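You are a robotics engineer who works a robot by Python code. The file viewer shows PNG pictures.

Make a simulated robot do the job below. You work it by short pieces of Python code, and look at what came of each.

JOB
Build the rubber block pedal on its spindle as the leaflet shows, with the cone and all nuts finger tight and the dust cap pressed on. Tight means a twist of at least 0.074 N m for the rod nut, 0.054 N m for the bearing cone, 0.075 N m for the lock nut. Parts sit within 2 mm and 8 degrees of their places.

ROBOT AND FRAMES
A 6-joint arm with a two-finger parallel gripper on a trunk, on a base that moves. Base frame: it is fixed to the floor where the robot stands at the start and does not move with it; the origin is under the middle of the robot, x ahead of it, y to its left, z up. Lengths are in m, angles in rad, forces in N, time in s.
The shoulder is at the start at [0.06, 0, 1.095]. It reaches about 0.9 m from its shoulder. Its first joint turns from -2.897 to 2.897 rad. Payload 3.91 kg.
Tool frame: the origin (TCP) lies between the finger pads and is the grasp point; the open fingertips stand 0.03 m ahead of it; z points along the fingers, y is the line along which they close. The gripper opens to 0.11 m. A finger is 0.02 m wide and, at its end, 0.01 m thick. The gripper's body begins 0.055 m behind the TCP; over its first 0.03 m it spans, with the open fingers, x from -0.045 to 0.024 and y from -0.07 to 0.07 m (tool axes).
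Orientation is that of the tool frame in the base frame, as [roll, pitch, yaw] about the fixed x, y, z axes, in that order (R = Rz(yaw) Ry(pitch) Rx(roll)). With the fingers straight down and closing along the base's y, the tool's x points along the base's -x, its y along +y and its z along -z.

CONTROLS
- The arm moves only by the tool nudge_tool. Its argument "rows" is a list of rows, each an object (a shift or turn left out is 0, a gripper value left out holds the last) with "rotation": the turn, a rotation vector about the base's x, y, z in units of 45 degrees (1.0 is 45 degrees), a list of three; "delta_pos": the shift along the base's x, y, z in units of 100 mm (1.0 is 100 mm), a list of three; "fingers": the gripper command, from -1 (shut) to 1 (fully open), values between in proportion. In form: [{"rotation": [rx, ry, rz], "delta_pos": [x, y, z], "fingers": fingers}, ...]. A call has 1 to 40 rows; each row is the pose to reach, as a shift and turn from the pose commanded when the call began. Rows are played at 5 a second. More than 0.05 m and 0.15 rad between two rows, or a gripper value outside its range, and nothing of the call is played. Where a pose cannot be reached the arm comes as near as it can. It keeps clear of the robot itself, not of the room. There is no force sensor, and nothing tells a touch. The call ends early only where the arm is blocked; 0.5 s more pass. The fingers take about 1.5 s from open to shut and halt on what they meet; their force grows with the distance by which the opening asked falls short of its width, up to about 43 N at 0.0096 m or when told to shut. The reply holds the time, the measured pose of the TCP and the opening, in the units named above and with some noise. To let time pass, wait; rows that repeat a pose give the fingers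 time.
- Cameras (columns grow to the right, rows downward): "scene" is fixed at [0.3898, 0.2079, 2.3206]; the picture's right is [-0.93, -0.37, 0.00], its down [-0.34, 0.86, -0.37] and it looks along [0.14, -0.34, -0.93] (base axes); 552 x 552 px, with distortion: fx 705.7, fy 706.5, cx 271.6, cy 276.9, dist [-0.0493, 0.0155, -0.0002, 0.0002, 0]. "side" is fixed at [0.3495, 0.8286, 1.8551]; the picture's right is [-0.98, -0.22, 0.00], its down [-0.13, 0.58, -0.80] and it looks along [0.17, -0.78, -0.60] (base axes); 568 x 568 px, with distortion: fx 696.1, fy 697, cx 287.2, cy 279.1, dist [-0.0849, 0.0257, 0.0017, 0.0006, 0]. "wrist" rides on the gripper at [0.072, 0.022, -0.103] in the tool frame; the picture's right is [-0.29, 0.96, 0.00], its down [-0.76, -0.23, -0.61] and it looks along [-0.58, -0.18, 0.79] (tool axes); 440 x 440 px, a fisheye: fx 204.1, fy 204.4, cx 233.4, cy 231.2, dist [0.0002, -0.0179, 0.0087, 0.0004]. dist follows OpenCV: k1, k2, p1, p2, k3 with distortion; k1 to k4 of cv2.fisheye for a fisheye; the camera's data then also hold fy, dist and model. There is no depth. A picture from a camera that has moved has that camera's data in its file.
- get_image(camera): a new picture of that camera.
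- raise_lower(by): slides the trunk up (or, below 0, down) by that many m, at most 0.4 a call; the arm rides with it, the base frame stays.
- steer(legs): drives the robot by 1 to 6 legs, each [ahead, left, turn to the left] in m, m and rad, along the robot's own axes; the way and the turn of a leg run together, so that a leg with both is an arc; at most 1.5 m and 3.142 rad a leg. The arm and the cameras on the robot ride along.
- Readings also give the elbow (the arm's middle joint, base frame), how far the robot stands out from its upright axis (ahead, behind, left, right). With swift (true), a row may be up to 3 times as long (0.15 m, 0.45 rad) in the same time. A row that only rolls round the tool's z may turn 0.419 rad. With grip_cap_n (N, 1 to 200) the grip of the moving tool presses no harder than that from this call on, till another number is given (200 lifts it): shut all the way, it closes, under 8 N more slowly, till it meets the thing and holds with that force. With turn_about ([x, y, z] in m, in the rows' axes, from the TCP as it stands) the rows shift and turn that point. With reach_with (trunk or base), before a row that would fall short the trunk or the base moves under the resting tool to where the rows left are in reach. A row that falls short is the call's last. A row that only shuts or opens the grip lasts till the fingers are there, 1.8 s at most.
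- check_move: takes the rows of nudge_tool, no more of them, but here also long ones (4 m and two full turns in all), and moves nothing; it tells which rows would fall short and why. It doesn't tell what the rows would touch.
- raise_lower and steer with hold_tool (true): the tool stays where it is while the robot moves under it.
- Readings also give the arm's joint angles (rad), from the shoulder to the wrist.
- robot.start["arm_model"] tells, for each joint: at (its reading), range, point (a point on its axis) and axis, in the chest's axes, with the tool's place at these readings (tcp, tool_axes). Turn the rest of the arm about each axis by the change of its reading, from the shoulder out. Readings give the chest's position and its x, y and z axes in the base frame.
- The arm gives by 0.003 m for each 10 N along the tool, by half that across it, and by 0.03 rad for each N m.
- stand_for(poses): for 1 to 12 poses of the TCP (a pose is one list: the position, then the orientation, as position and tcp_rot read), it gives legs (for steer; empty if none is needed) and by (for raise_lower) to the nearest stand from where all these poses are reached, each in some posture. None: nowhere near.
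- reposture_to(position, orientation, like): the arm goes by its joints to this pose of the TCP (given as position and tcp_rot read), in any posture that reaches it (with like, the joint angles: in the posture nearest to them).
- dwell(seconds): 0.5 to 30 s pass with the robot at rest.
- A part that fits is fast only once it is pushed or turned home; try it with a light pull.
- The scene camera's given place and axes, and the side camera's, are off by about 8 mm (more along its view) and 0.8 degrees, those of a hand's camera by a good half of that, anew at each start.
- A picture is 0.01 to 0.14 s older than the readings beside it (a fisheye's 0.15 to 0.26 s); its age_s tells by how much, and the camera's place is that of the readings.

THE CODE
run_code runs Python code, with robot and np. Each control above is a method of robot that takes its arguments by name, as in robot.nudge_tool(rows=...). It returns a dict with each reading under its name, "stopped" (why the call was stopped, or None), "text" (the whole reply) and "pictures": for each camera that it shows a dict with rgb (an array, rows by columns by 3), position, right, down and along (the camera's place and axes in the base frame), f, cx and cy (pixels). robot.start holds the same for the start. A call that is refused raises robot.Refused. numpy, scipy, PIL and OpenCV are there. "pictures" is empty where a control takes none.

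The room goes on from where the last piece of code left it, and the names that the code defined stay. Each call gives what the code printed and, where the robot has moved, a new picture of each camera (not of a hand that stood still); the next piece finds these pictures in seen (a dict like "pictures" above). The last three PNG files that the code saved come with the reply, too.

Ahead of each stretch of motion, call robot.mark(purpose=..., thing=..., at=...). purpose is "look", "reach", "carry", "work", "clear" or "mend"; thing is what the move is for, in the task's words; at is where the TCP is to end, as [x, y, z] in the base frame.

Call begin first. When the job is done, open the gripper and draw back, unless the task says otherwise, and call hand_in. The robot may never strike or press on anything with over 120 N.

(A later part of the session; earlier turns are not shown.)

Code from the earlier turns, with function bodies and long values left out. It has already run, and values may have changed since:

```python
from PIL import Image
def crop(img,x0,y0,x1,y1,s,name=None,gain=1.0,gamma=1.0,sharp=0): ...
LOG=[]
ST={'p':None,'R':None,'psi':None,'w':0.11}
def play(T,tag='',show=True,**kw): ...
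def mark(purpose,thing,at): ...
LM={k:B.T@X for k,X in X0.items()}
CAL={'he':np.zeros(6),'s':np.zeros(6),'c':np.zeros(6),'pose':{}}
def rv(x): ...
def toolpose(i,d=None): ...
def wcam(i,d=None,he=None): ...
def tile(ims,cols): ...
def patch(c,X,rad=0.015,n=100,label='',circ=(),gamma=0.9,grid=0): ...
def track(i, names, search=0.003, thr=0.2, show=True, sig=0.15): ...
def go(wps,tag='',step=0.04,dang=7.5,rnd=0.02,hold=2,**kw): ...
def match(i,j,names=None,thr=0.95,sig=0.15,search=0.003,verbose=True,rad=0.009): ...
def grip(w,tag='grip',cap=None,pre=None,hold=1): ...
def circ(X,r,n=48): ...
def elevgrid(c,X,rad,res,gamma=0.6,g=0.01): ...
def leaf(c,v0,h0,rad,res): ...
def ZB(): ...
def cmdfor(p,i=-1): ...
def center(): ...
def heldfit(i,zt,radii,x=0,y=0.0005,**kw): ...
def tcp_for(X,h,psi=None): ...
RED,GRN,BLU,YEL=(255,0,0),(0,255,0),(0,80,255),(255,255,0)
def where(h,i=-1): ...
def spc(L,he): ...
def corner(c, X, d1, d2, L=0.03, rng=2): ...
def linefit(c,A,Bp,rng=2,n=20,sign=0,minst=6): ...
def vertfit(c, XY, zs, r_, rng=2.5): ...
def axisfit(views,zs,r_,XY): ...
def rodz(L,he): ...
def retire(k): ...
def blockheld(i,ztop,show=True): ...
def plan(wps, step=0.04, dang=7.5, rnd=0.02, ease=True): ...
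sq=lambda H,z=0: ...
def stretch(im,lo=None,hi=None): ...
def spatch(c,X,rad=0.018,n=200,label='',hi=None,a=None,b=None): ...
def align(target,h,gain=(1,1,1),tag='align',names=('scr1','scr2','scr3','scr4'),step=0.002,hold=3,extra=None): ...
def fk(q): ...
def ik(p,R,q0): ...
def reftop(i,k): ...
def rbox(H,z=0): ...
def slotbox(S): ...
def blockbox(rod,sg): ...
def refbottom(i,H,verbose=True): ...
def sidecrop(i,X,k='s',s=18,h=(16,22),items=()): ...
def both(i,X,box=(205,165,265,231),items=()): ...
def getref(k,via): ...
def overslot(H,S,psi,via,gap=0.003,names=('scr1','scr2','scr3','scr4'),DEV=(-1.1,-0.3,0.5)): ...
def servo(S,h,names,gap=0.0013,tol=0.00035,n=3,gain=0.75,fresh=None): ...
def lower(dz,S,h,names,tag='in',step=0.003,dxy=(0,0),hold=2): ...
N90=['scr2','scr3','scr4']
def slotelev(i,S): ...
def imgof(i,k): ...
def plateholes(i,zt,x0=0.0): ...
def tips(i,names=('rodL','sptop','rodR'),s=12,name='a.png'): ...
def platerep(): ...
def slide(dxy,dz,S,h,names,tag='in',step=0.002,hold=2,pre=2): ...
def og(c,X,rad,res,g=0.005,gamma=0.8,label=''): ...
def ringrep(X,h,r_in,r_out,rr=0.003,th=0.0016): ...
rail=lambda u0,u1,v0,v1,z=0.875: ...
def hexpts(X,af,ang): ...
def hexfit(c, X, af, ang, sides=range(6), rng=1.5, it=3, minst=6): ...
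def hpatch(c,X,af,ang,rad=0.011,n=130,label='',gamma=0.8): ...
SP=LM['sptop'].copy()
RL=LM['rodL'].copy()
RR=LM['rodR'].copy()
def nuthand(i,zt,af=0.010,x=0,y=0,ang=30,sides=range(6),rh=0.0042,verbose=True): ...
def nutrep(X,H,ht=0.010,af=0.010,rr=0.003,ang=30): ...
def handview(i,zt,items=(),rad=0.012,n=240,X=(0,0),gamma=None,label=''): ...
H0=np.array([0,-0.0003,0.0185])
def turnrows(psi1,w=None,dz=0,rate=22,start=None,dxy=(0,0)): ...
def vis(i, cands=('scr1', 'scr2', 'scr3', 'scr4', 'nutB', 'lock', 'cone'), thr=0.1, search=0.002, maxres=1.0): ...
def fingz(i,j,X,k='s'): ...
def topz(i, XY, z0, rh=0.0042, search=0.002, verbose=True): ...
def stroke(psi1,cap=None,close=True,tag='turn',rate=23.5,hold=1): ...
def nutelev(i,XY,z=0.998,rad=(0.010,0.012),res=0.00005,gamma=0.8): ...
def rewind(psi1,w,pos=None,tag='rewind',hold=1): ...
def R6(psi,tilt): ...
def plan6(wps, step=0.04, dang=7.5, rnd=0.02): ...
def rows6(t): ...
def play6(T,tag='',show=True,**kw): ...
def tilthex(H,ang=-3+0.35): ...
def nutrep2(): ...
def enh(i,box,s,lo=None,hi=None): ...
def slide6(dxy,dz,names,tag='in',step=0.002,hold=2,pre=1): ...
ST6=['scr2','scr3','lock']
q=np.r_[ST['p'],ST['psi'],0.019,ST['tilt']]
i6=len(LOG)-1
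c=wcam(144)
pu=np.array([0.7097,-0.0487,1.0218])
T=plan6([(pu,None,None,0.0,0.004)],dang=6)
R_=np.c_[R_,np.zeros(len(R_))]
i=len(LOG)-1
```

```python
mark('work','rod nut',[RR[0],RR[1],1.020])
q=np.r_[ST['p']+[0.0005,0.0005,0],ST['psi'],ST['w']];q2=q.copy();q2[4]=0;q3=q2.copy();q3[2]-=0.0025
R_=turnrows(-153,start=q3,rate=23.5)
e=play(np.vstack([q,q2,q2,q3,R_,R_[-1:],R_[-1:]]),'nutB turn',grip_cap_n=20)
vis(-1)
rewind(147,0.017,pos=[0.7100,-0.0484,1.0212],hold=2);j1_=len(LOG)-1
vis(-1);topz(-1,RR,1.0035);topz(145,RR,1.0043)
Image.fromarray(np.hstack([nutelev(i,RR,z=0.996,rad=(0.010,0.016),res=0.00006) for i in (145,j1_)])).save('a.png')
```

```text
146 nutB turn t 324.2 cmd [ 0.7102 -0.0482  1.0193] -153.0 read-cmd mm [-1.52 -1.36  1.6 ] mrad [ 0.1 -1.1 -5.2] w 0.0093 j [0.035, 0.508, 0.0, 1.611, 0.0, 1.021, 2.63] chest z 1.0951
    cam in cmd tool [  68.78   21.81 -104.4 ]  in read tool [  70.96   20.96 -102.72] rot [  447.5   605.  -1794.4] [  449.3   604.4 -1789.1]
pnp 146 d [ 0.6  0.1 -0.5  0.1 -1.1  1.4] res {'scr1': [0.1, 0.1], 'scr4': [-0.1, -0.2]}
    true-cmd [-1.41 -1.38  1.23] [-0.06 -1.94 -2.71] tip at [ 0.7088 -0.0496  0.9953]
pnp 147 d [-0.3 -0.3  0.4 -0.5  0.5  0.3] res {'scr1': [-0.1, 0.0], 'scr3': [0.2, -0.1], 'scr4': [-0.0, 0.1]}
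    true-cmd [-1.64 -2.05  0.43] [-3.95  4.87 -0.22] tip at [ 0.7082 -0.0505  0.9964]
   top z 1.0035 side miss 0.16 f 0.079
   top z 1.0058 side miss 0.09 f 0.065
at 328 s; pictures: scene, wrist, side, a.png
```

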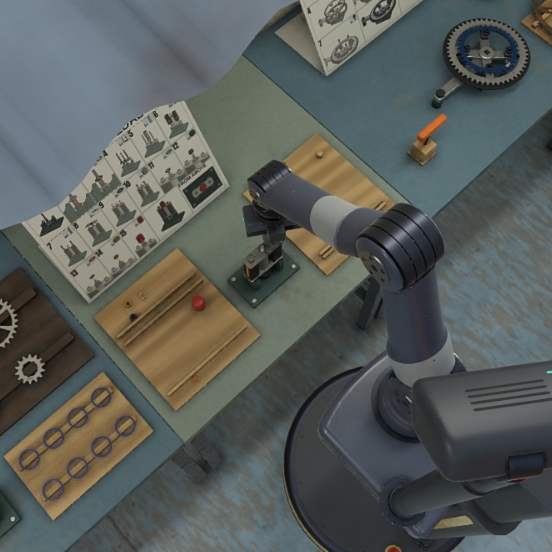

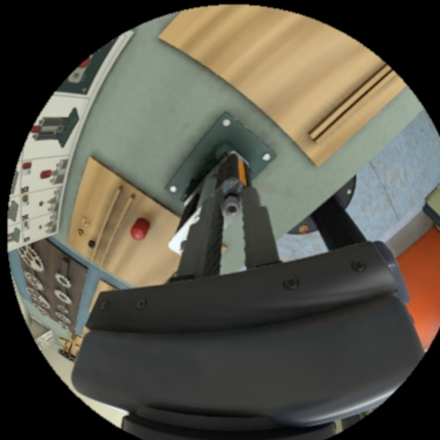

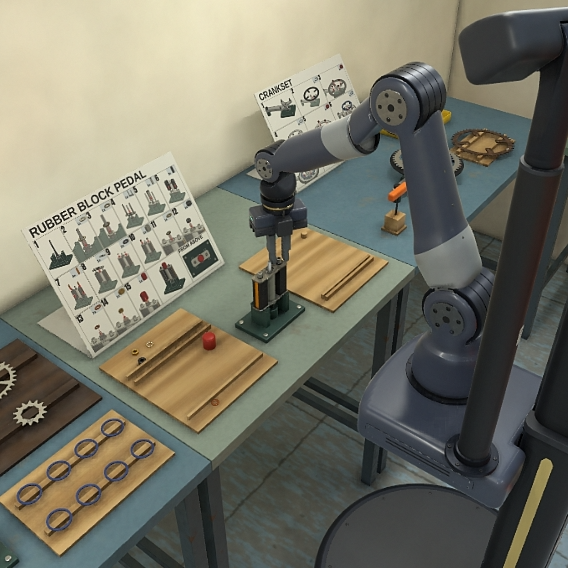

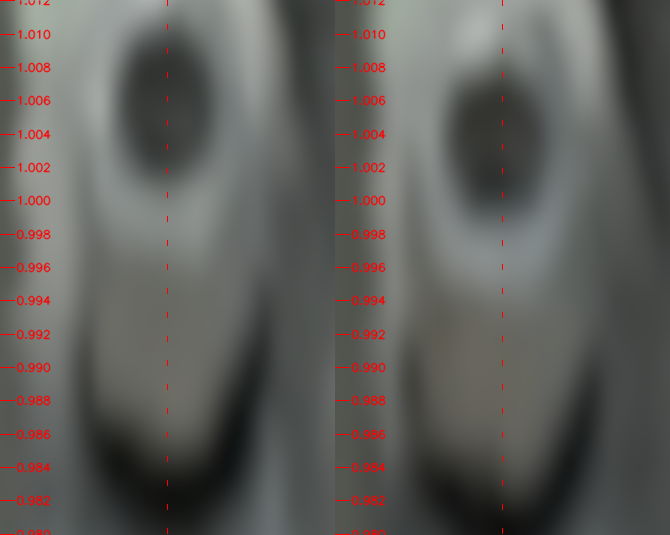

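```python
ST['p']=ST['p'].copy()
e=stroke(-153,cap=20)
if e['width']<0.0096:
    rewind(147,0.017,pos=[0.7100,-0.0481,1.0206],hold=0)
    e=stroke(-153,cap=20)
Image.fromarray(handview(-1,0.0185,[(hexpts(H0,0.010,30),RED)],gamma=0.8,rad=0.016)).save('a.png')
```

```text
148 turn psi -153.0 w 0.0092 z 1.0212 yaw lag mrad -5.2 t None
150 turn psi -153.0 w 0.0093 z 1.0193 yaw lag mrad -4.2 t None
at 341 s; pictures: scene, wrist, side, a.png
```

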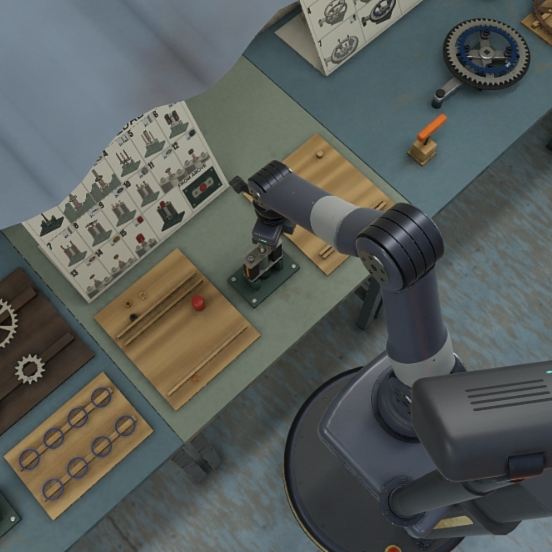

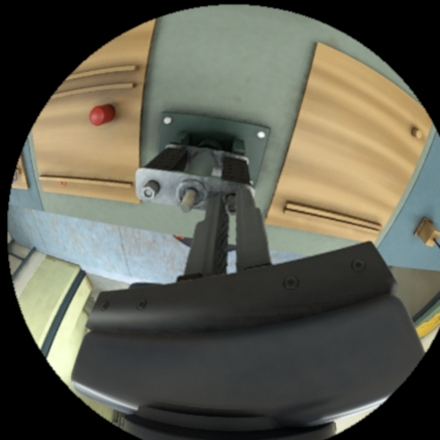

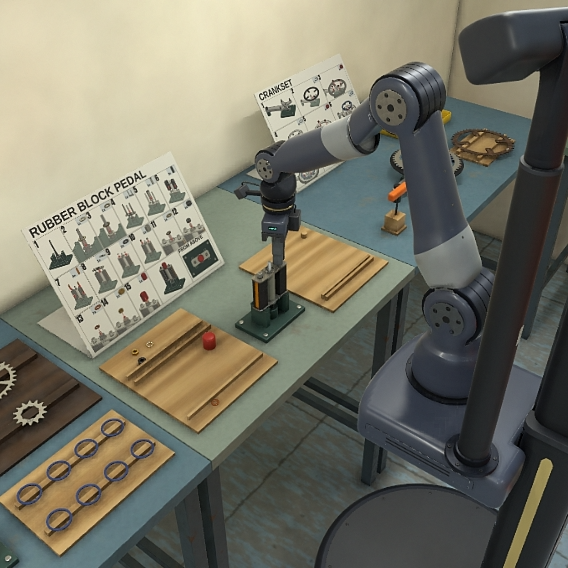

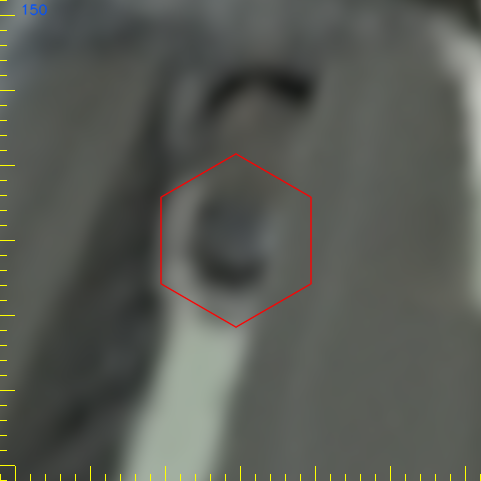

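```python
def finish(psi0,psi1,parts,w_open,pos,wlim,cap,maxn=2):
    for n in range(maxn):
        rewind(psi0,w_open,pos=pos,hold=2)
        for k,a in enumerate(np.linspace(psi0,psi1,parts+1)[1:]):
            e=stroke(a,cap=cap,close=(k==0))
            if e['width']>wlim: return True
    return False
n0=len(LOG)
done=finish(147,-153,2,0.017,[0.7100,-0.0481,1.0206],0.0096,20,maxn=1)
if not done: done=finish(147,-153,3,0.017,[0.7100,-0.0481,1.0204],0.0096,20,maxn=1)
print(done)
ii=[i for i in range(n0,len(LOG)) if LOG[i]['tag']=='rewind']
for i in ii:vis(i)
Image.fromarray(np.hstack([nutelev(i,RR,z=0.996,rad=(0.010,0.016),res=0.00006) for i in [j1_]+ii])).save('a.png')
```

```text
152 turn psi -3.0 w 0.0094 z 1.0217 yaw lag mrad -5.2 t None
153 turn psi -153.0 w 0.0094 z 1.0213 yaw lag mrad -2.2 t None
155 turn psi 47.0 w 0.0094 z 1.0195 yaw lag mrad -2.7 t None
156 turn psi -53.0 w 0.0094 z 1.0218 yaw lag mrad -2.5 t None
157 turn psi -153.0 w 0.0094 z 1.0221 yaw lag mrad -0.2 t None
False
pnp 151 d [ 0.5 -0.5 -0.  -1.6 -0.9 -0.4] res {'scr1': [-0.0, -0.1], 'scr3': [0.1, 0.0], 'scr4': [-0.1, -0.0]}
    true-cmd [-1.93 -0.73  0.3 ] [-5.14  3.97 -2.59] tip at [ 0.708  -0.049   0.9957]
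pnp 154 d [ 0.1  0.5  0.   0.7 -0.2  0.9] res {'scr1': [0.0, -0.0], 'scr3': [0.1, 0.0], 'scr4': [-0.1, 0.1]}
    true-cmd [-0.84 -1.37  0.71] [-1.73 -0.55 -0.23] tip at [ 0.7092 -0.0495  0.9959]
at 361 s; pictures: scene, wrist, side, a.png
```

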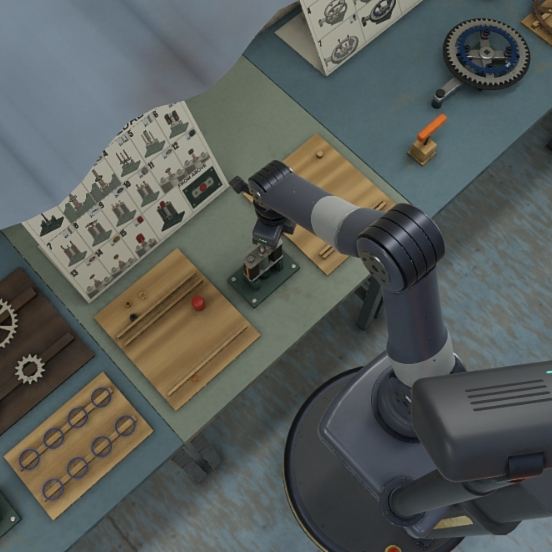

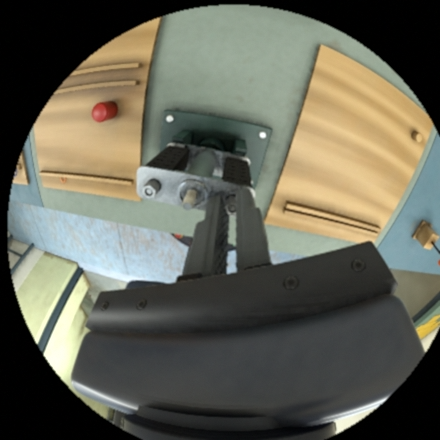

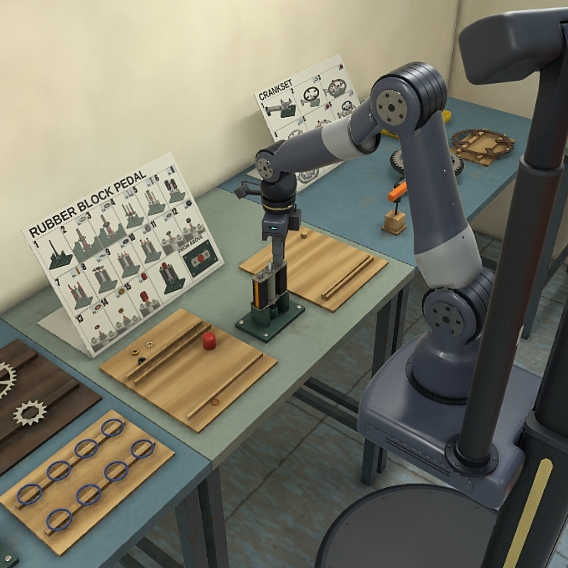

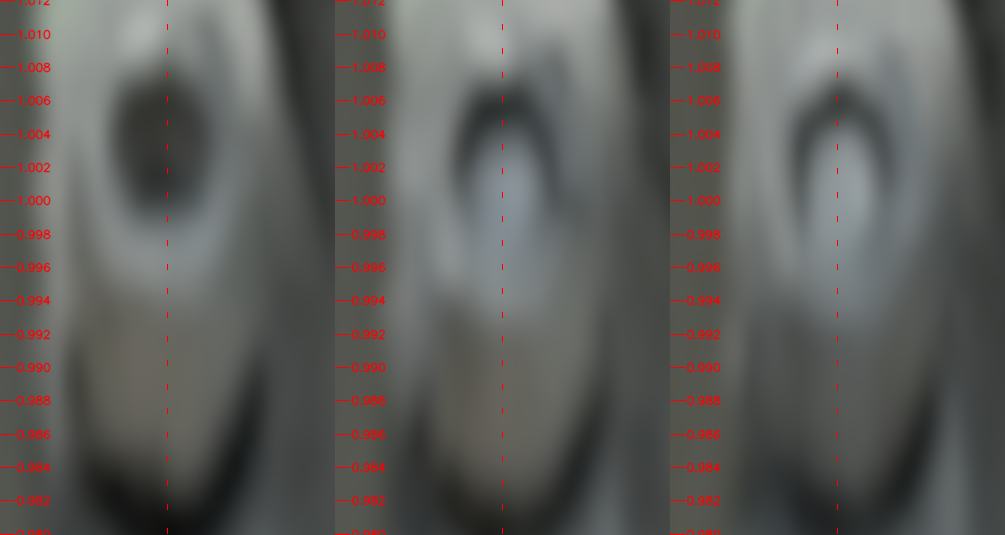

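```python
n0=len(LOG)
done=finish(147,-153,4,0.017,[0.7099,-0.0483,1.0202],0.00965,20,maxn=1)
print(done)
ii2=[i for i in range(n0,len(LOG)) if LOG[i]['tag']=='rewind']
for i in ii2:vis(i)
Image.fromarray(np.hstack([nutelev(i,RR,z=0.996,rad=(0.010,0.016),res=0.00006) for i in ii+ii2])).save('a.png')
```

```text
159 turn psi 72.0 w 0.0105 z 1.0198 yaw lag mrad 0.0 t None
True
pnp 158 d [-0.3  0.   0.4  0.2  0.7  0.1] res {'scr1': [-0.0, 0.0], 'scr3': [0.1, 0.0], 'scr4': [-0.0, -0.0]}
    true-cmd [-2.46 -0.57 -0.16] [-0.71  4.72 -2.15] tip at [ 0.7073 -0.0489  0.9948]
at 368 s; pictures: scene, wrist, side, a.png
```

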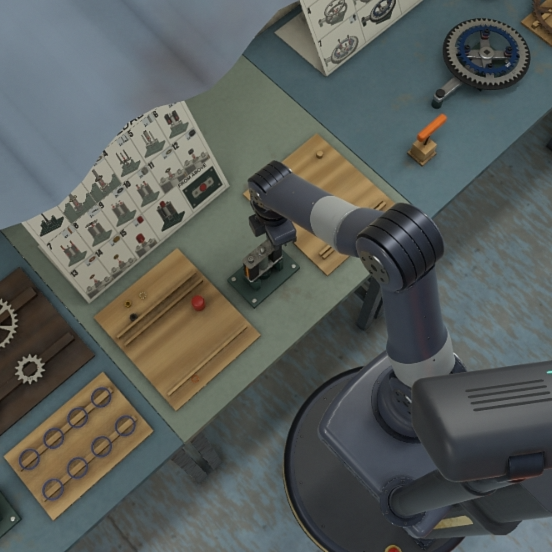

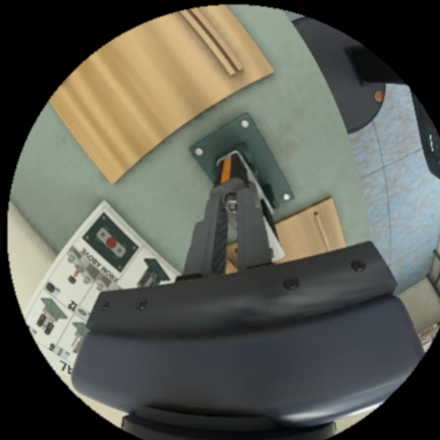

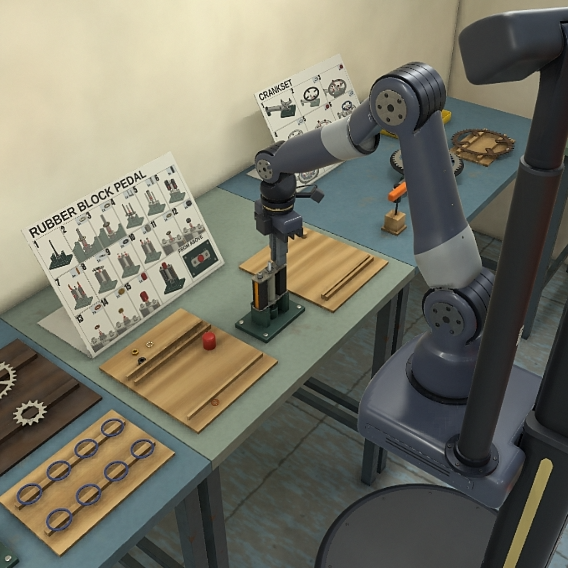

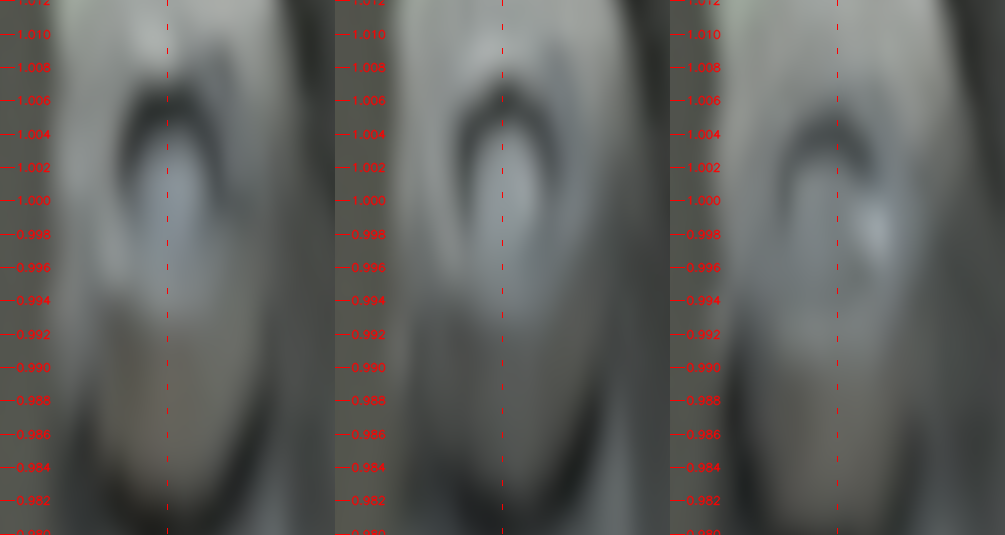

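```python
mark('clear','rod nut',ST['p']+[0,0,0.035])
e=grip(0.018,'nutB release',hold=2);i7=len(LOG)-1
vis(-1)
b=LM['smallret'].copy();t=np.r_[b[:2],0.8877]-np.array([-1.5,-0.8,1.0])*1e-3
WP=[(ST['p']+[0,0,0.034],None,None),([0.76,0.02,1.05],80,0.022),([t[0],t[1],0.955],90,0.028),(t+[0,0,0.018],None,None,0.02),(t+[0,0,0.003],None,None,0.005)]
T=plan(WP);print(robot.check_move(rows=rows6(np.c_[T,np.zeros(len(T))][:40]))['text'][:300])
mark('reach','small ball retainer',[b[0],b[1],0.888])
go(WP,'smallret hover');i=len(LOG)-1
try: match(118,i,['cap'],thr=0.7,rad=0.014)
except Exception as ex: print(ex)
p,R=toolpose(i);print('in hand',R.T@(LM['smallret']-p)*1e3)
zt=(R.T@(LM['smallret']-p))[2]
Image.fromarray(handview(i,zt,[(circ(np.array([0,-0.0003,zt]),r),RED) for r in (0.0043,0.009)],gamma=0.8,rad=0.02,n=350)).save('a.png')
Image.fromarray(np.hstack([nutelev(i7,RR,z=0.996,rad=(0.010,0.018),res=0.00006)[:600],sidecrop(i,SP-[0,0,0.02],h=(34,30),s=10)[:600]])).save('b.png')
```

```text
160 nutB release t 368.9 cmd [ 0.7099 -0.0483  1.0202] 72.0 read-cmd mm [-2.49  0.02 -1.2 ] mrad [ 0.5  1.5 -0. ] w 0.0182 j [0.035, 0.508, 0.0, 1.616, 0.0, 1.019, -1.299] chest z 1.0951
    cam in cmd tool [  73.77   23.83 -102.1 ]  in read tool [  73.03   21.62 -103.27] rot [  450.9   602.6 -1791.7] [  449.8   604.  -1791.1]
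pnp 160 d [ 0.  -0.2  0.2 -0.3 -0.2  0.2] res {'scr2': [-0.0, 0.1], 'scr3': [0.0, -0.2], 'scr4': [-0.0, 0.1]}
    true-cmd [-2.81 -0.63 -0.58] [0.75 1.88 0.47] tip at [ 0.707  -0.0489  0.9944]
every row is in reach
161 smallret hover t 373.5 cmd [0.8558 0.2103 0.8897] 90.0 read-cmd mm [0.64 0.22 0.2 ] mrad [-1.  -1.6 -1.2] w 0.0276 j [-0.408, 1.173, 0.0, 0.829, 0.0, 1.14, -1.168] chest z 1.0945
    cam in cmd tool [  72.9    22.14 -101.3 ]  in read tool [  73.25   22.53 -101.06] rot [  449.5   605.4 -1794.1] [  451.8   604.3 -1793.5]
    low {'cap': 0.0}
in hand [ 0.4003  1.4696 23.3747]
at 374 s; pictures: scene, wrist, side, a.png, b.png
```

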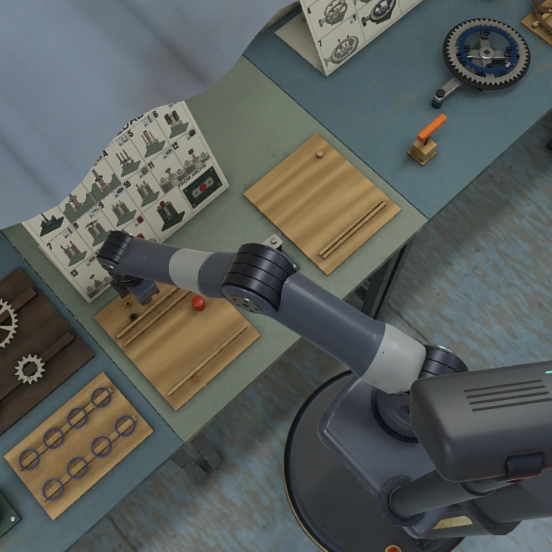

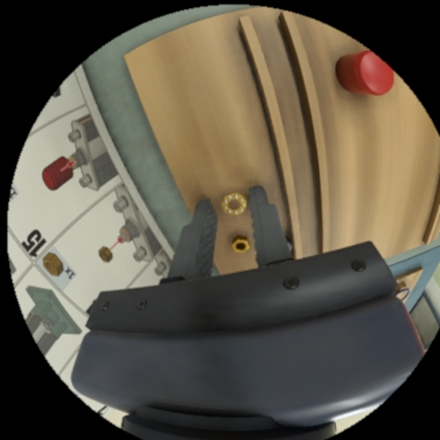

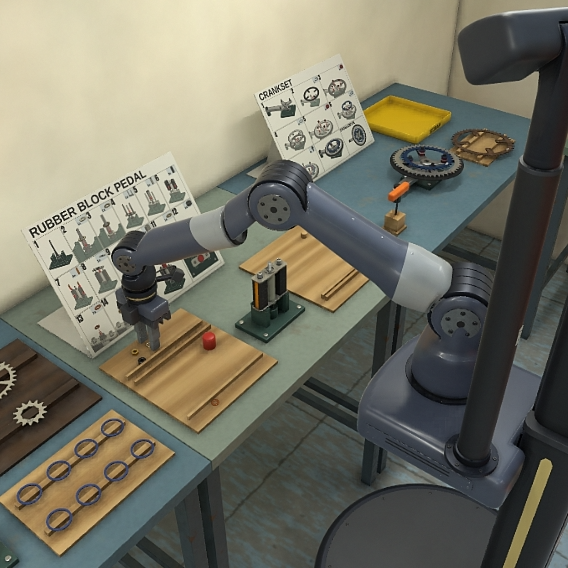

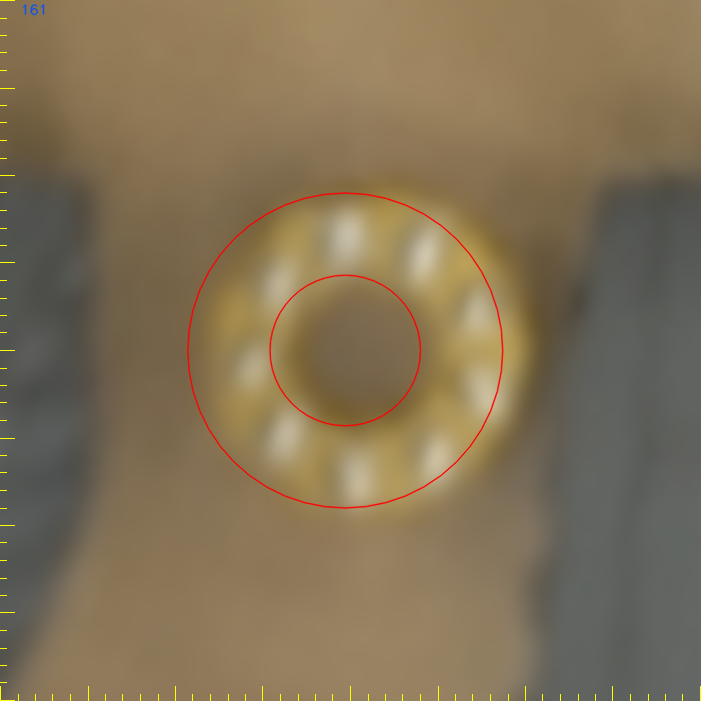

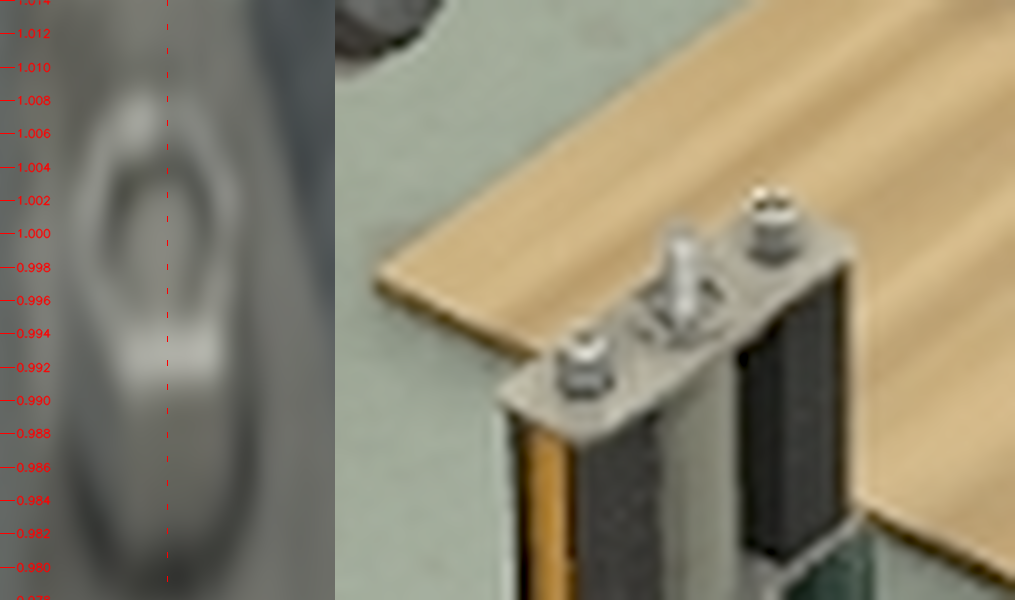

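```python
q=np.r_[ST['p']+[-0.0005,0,-0.0026],ST['psi'],ST['w']];q2=q.copy();q2[4]=0
e=play(np.array([q,q,q2,q2,q2]),'smallret grip',grip_cap_n=12);i=len(LOG)-1
retire('smallret')
track(i,['lock'],thr=0.2,search=0.003)
p,R=toolpose(i);zt=(R.T@(np.r_[p[:2],0.8645]-p))[2];print('zt',zt)
H,r_,err,uv=heldfit(i,zt,[0.0041],x=0.0,y=-0.0003);print(H*1e3,r_*1e3,err)
Image.fromarray(handview(i,zt,[(circ(H,r),RED) for r in (r_[0],0.009)],gamma=0.8,rad=0.016,n=350)).save('a.png')
```

```text
162 smallret grip t 375.6 cmd [0.8553 0.2103 0.8871] 90.0 read-cmd mm [ 0.44 -0.66  0.4 ] mrad [-1.  -0.4 -1.2] w 0.0162 j [-0.408, 1.175, 0.0, 0.831, 0.0, 1.138, -1.168] chest z 1.0945
    cam in cmd tool [  73.58   23.09 -104.2 ]  in read tool [  73.05   23.41 -103.74] rot [  448.3   606.3 -1791.5] [  449.8   606.3 -1790.4]
zt 0.02365326401090356
[-1.4286 -0.7631 23.6533] [4.4022] 0.26091333775087217
at 376 s; pictures: scene, wrist, side, a.png
```

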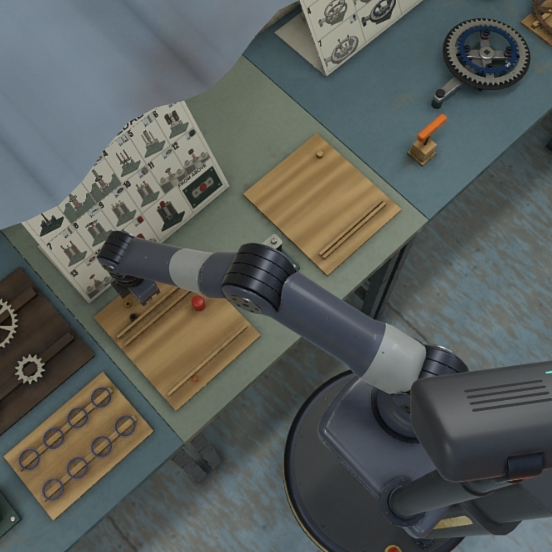

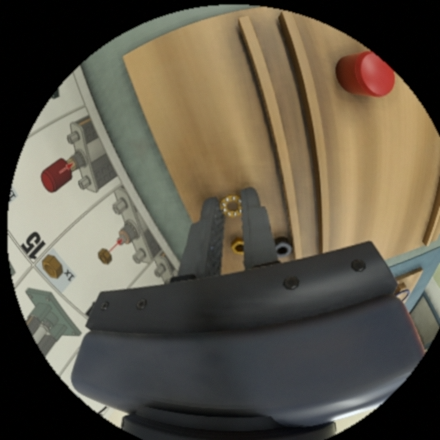

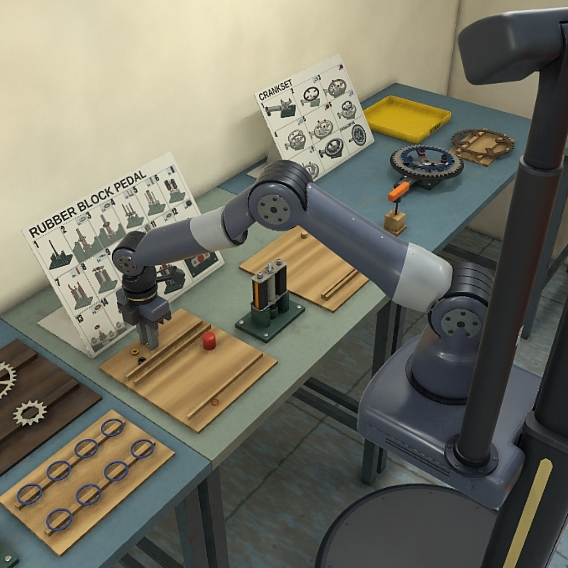

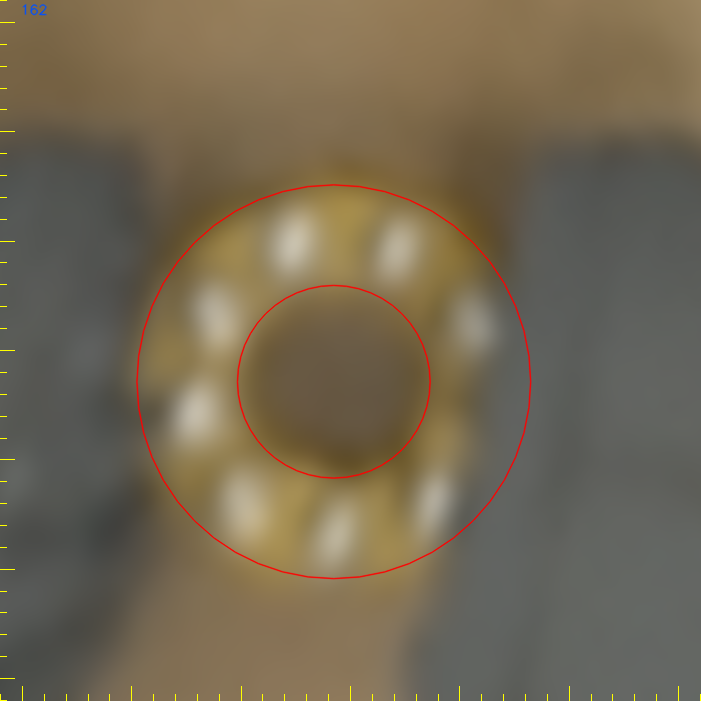

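```python
Hr=np.array([-0.0011,-0.00045,0.0252])
DEV=np.array([-1.6,-1.6,1.0])*1e-3
t=tcp_for(SP+[0,0,0.002],Hr,90.0)-DEV
mark('carry','small ball retainer',[t[0],t[1],1.019])
go([(ST['p']+[0,0,0.05],None,None),([0.765,0.03,1.06],None,None),(t+[0,0,0.015],None,None,0.018),(t,None,None,0.004)],'smallret over',rnd=0.02)
vis(-1)
H,r_,err,uv=heldfit(-1,0.0237,[0.0043],x=-0.0011,y=-0.0004);print(H*1e3,r_*1e3,err)
ringrep(SP,Hr,0.0043,0.0087,rr=0.0036,th=0.0015)
```

```text
163 smallret over t 380.1 cmd [ 0.7097 -0.0182  1.0388] 90.0 read-cmd mm [-2.22 -1.62  1.22] mrad [-1.  -0.4 -1.2] w 0.0162 j [-0.035, 0.476, 0.0, 1.592, -0.002, 1.075, -1.541] chest z 1.0941
    cam in cmd tool [  73.58   24.66 -104.02]  in read tool [  72.09   22.31 -102.74] rot [  448.5   604.8 -1793. ] [  450.    604.8 -1791.9]
pnp 163 d [ 0.1 -0.2  0.1 -0.1 -0.2 -0.7] res {'scr2': [-0.1, 0.1], 'scr3': [-0.0, -0.2], 'scr4': [0.1, 0.0]}
    true-cmd [-2.63 -1.84  1.42] [-0.5   0.08 -2.09] tip at [ 0.7071 -0.0201  1.015 ]
[-1.8259  1.0291 23.7   ] [4.6121] 0.27241555955443647
err [ 1.03  0.25 -2.42] w 0.0162
at 380 s; pictures: scene, wrist, side, a.png
```

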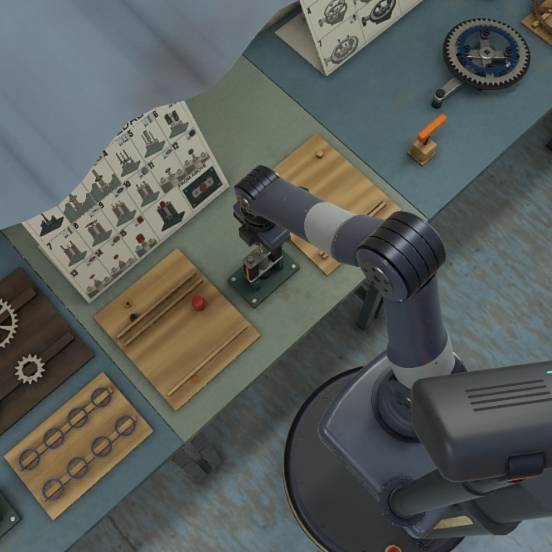

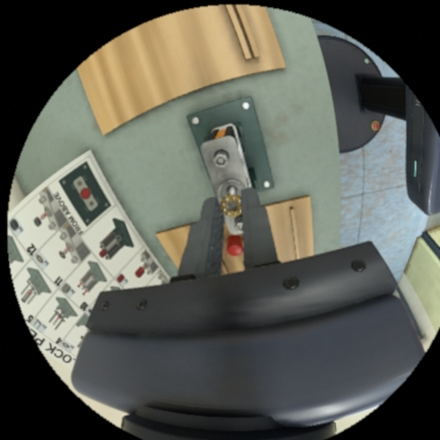

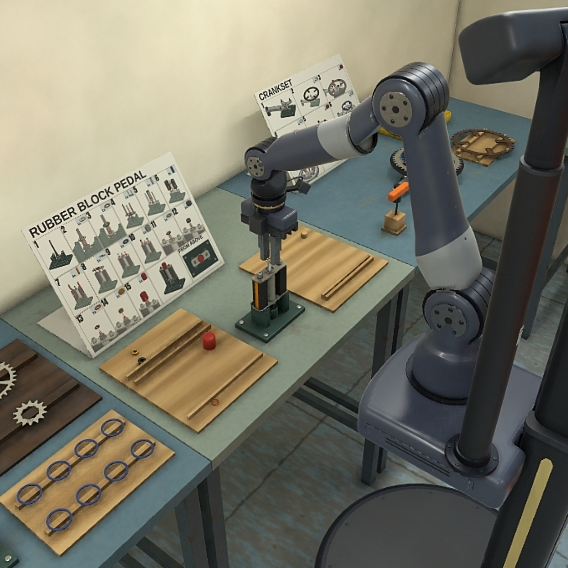

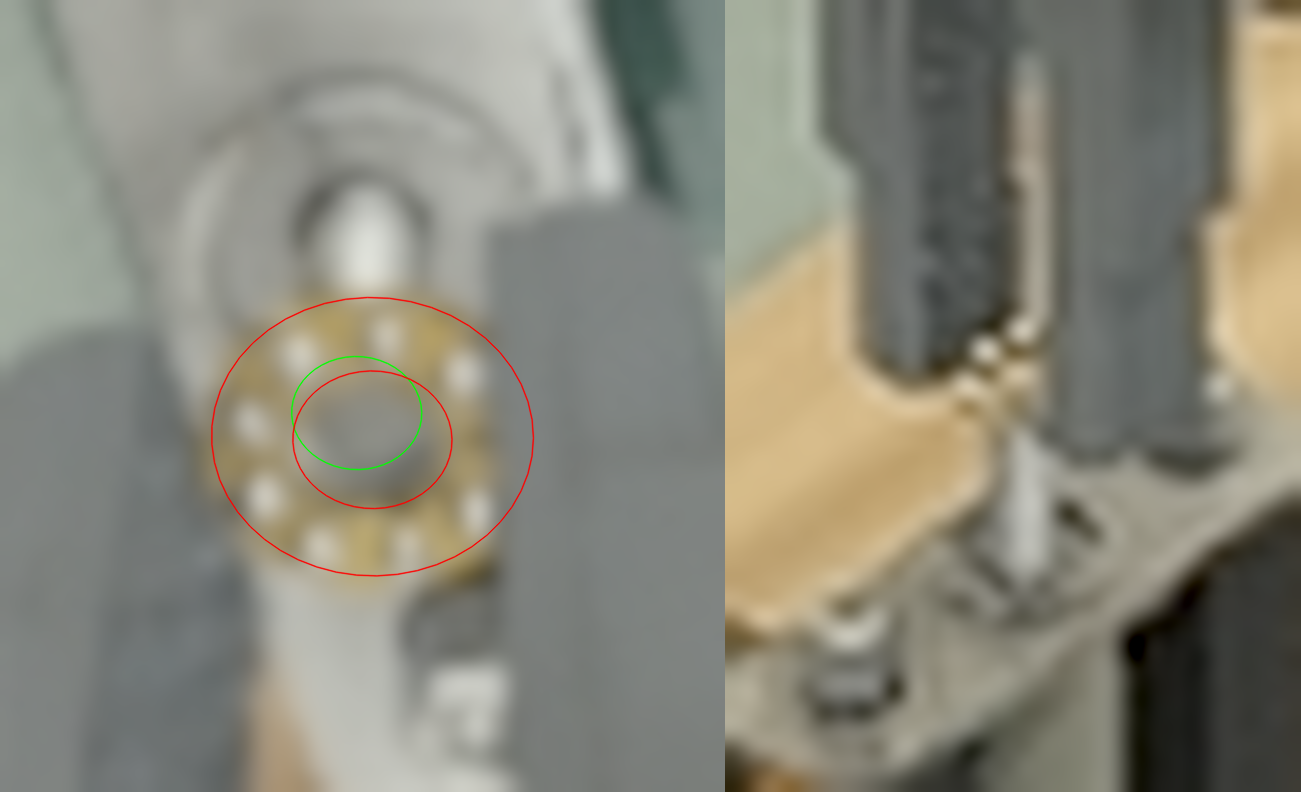

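```python
Hr=np.array([-0.0012,-0.00055,0.0252])
got=slide([0.0006,0.0001],0.0015,SP,Hr,N90,pre=1,hold=2)
e=SP-where(Hr)
if np.hypot(e[0],e[1])<0.0007:
    got=slide(0.3*e[:2],0.0045,SP,Hr,N90,pre=0)
ringrep(SP,Hr,0.0043,0.0087,rr=0.0036,th=0.0015)
```

```text
pnp 164 d [-0.1 -0.4 -0.3 -1.2  0.1  0.2] res {'scr2': [-0.0, -0.0], 'scr3': [-0.0, -0.1], 'scr4': [0.1, 0.0]}
    true-cmd [-1.92 -1.34 -0.03] [-1.01  0.76 -0.93] tip at [ 0.7084 -0.0195  1.012 ]
  lowered 2.96 of 1.5 err [-0.36 -0.44  0.54]
pnp 165 d [-0.6  0.8  0.6  2.4  1.8 -0.8] res {'scr2': [0.1, 0.1], 'scr3': [0.1, 0.0], 'scr4': [-0.0, -0.0]}
    true-cmd [-2.23 -1.6   0.94] [ 2.36  1.76 -1.76] tip at [ 0.708  -0.0198  1.0085]
  lowered 3.52 of 4.5 err [ 0.08 -0.12  4.06]
err [ 0.08 -0.12  4.06] w 0.0162
at 382 s; pictures: scene, wrist, side, a.png
```

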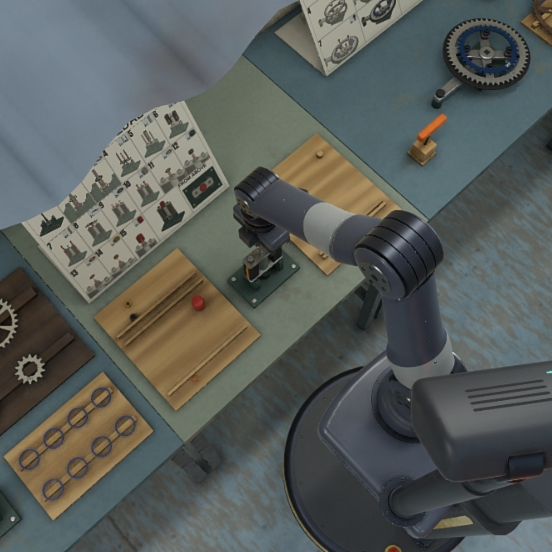

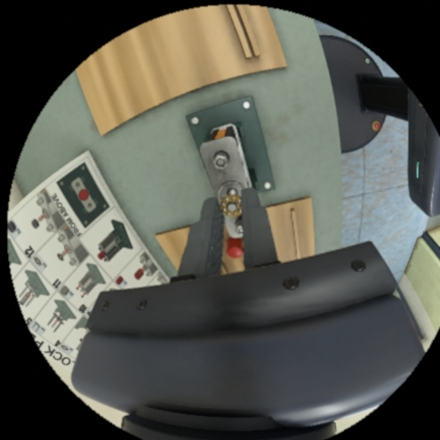

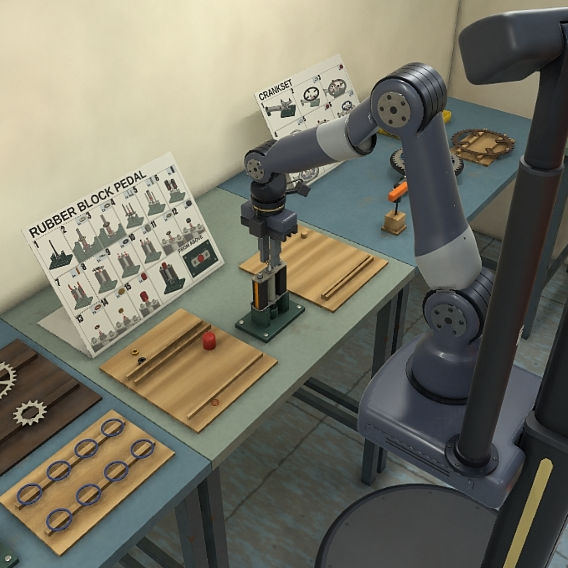

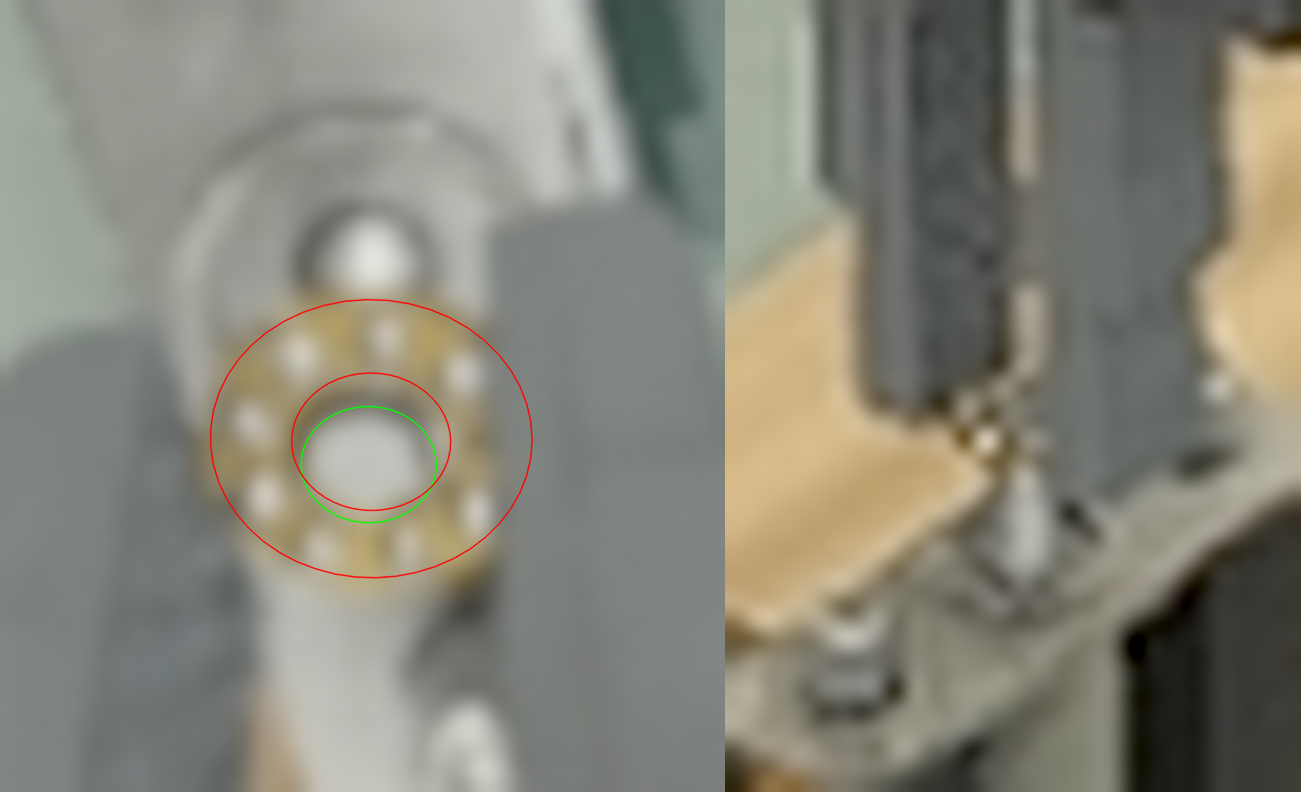

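```python
got=lower(0.0150,SP,Hr,N90,step=0.004,dxy=(-0.0001,-0.0002))
print(where(Hr))
mark('clear','small ball retainer',ST['p'])
e=grip(0.026,'smallret release',hold=3);i=len(LOG)-1
track(-1,N90,thr=0.1,search=0.0015)
both(-1,SP-[0,0,0.02],box=(205,168,259,227),items=[('w',circ(np.r_[SP[:2],0.9915],0.0087),GRN),('w',circ(np.r_[SP[:2],0.9925],0.011),RED)])
```

```text
pnp 166 d [ 0.  -0.2  0.1 -1.  -0.3  0.2] res {'scr2': [0.0, -0.1], 'scr3': [0.1, 0.0], 'scr4': [-0.1, 0.0]}
    true-cmd [-2.39 -0.64  0.91] [-1.8  -0.91 -1.74] tip at [ 0.7078 -0.0191  0.9935]
  lowered 15.03 of 15.0 err [ 0.2695 -0.7792 19.0896]
[ 0.7083 -0.0179  0.9935]
167 smallret release t 385.0 cmd [ 0.7101 -0.0184  1.0178] 90.0 read-cmd mm [-1.96 -0.42  0.32] mrad [-1.  -1.6 -1.2] w 0.0259 j [-0.035, 0.51, 0.0, 1.618, -0.002, 1.014, -1.539] chest z 1.0941
    cam in cmd tool [  72.99   24.99 -103.62]  in read tool [  72.7    22.79 -103.26] rot [  447.2   604.  -1794.1] [  449.5   602.9 -1793.5]
pnp 167 d [ 0.1 -0.5  0.1 -0.8 -0.  -0.5] res {'scr2': [-0.0, 0.1], 'scr3': [-0.0, -0.0], 'scr4': [0.0, -0.1]}
    true-cmd [-2.68 -1.35  0.8 ] [-1.9  -0.23 -2.31] tip at [ 0.7075 -0.0198  0.9934]
at 385 s; pictures: scene, wrist, side, a.png
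```

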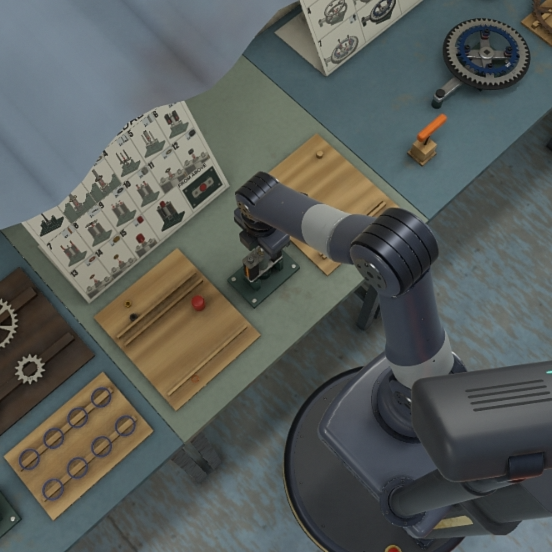

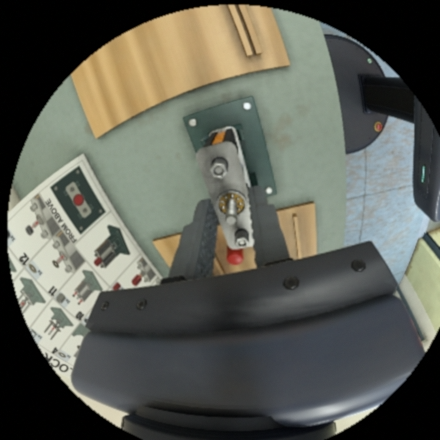

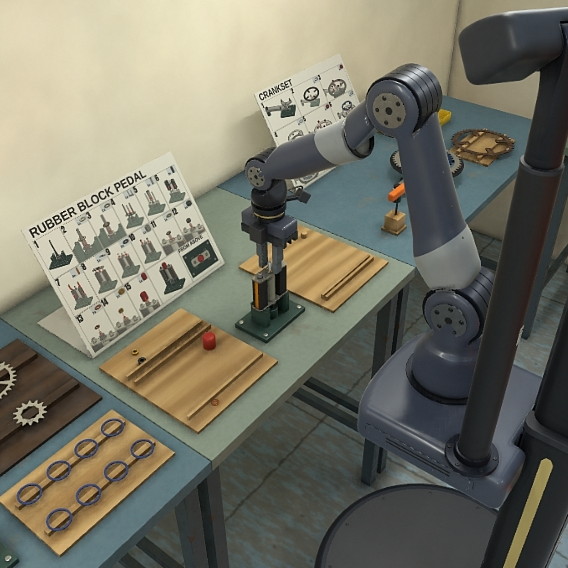

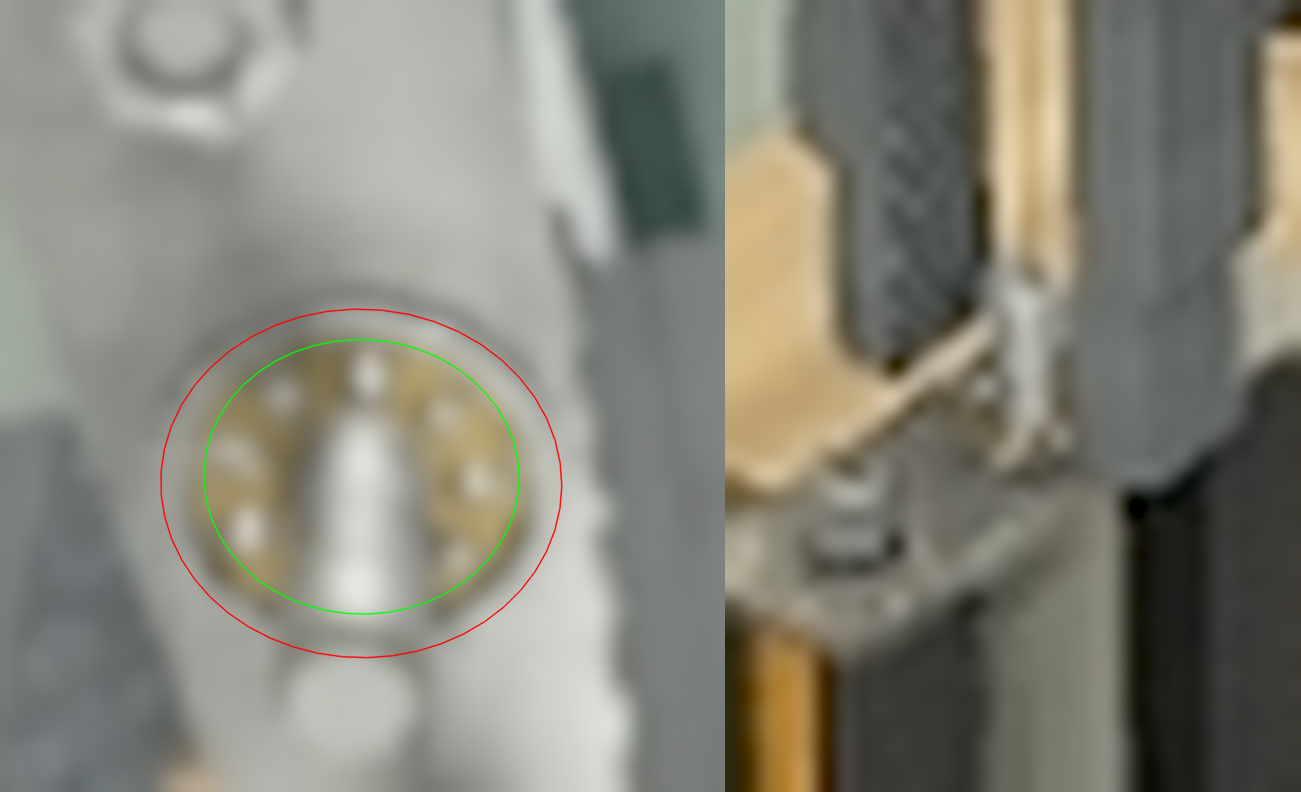

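```python
ims=[]
for i in (3,4,11,13,94,162):
    ims.append(patch(wcam(i),LM['cone'],0.016,130,f'{i}',circ=(0.008,),gamma=0.55,grid=0.001))
for i in (3,4,13,94,137,162):
    ims.append(elevgrid(wcam(i),np.r_[LM['cone'][:2],0.868],(0.016,0.016),0.016/130,0.55,g=0.005))
Image.fromarray(tile(ims,6)).save('a.png')
ims=[leaf(wcam(i),v0,h0,(0.036,0.047),0.00014) for i,v0,h0 in ((145,-0.075,0.145),(116,-0.075,0.145),(161,0.2,0.05))]
Image.fromarray(tile(ims,3)).save('b.png')
```

```text
at 385 s; pictures: a.png, b.png
```

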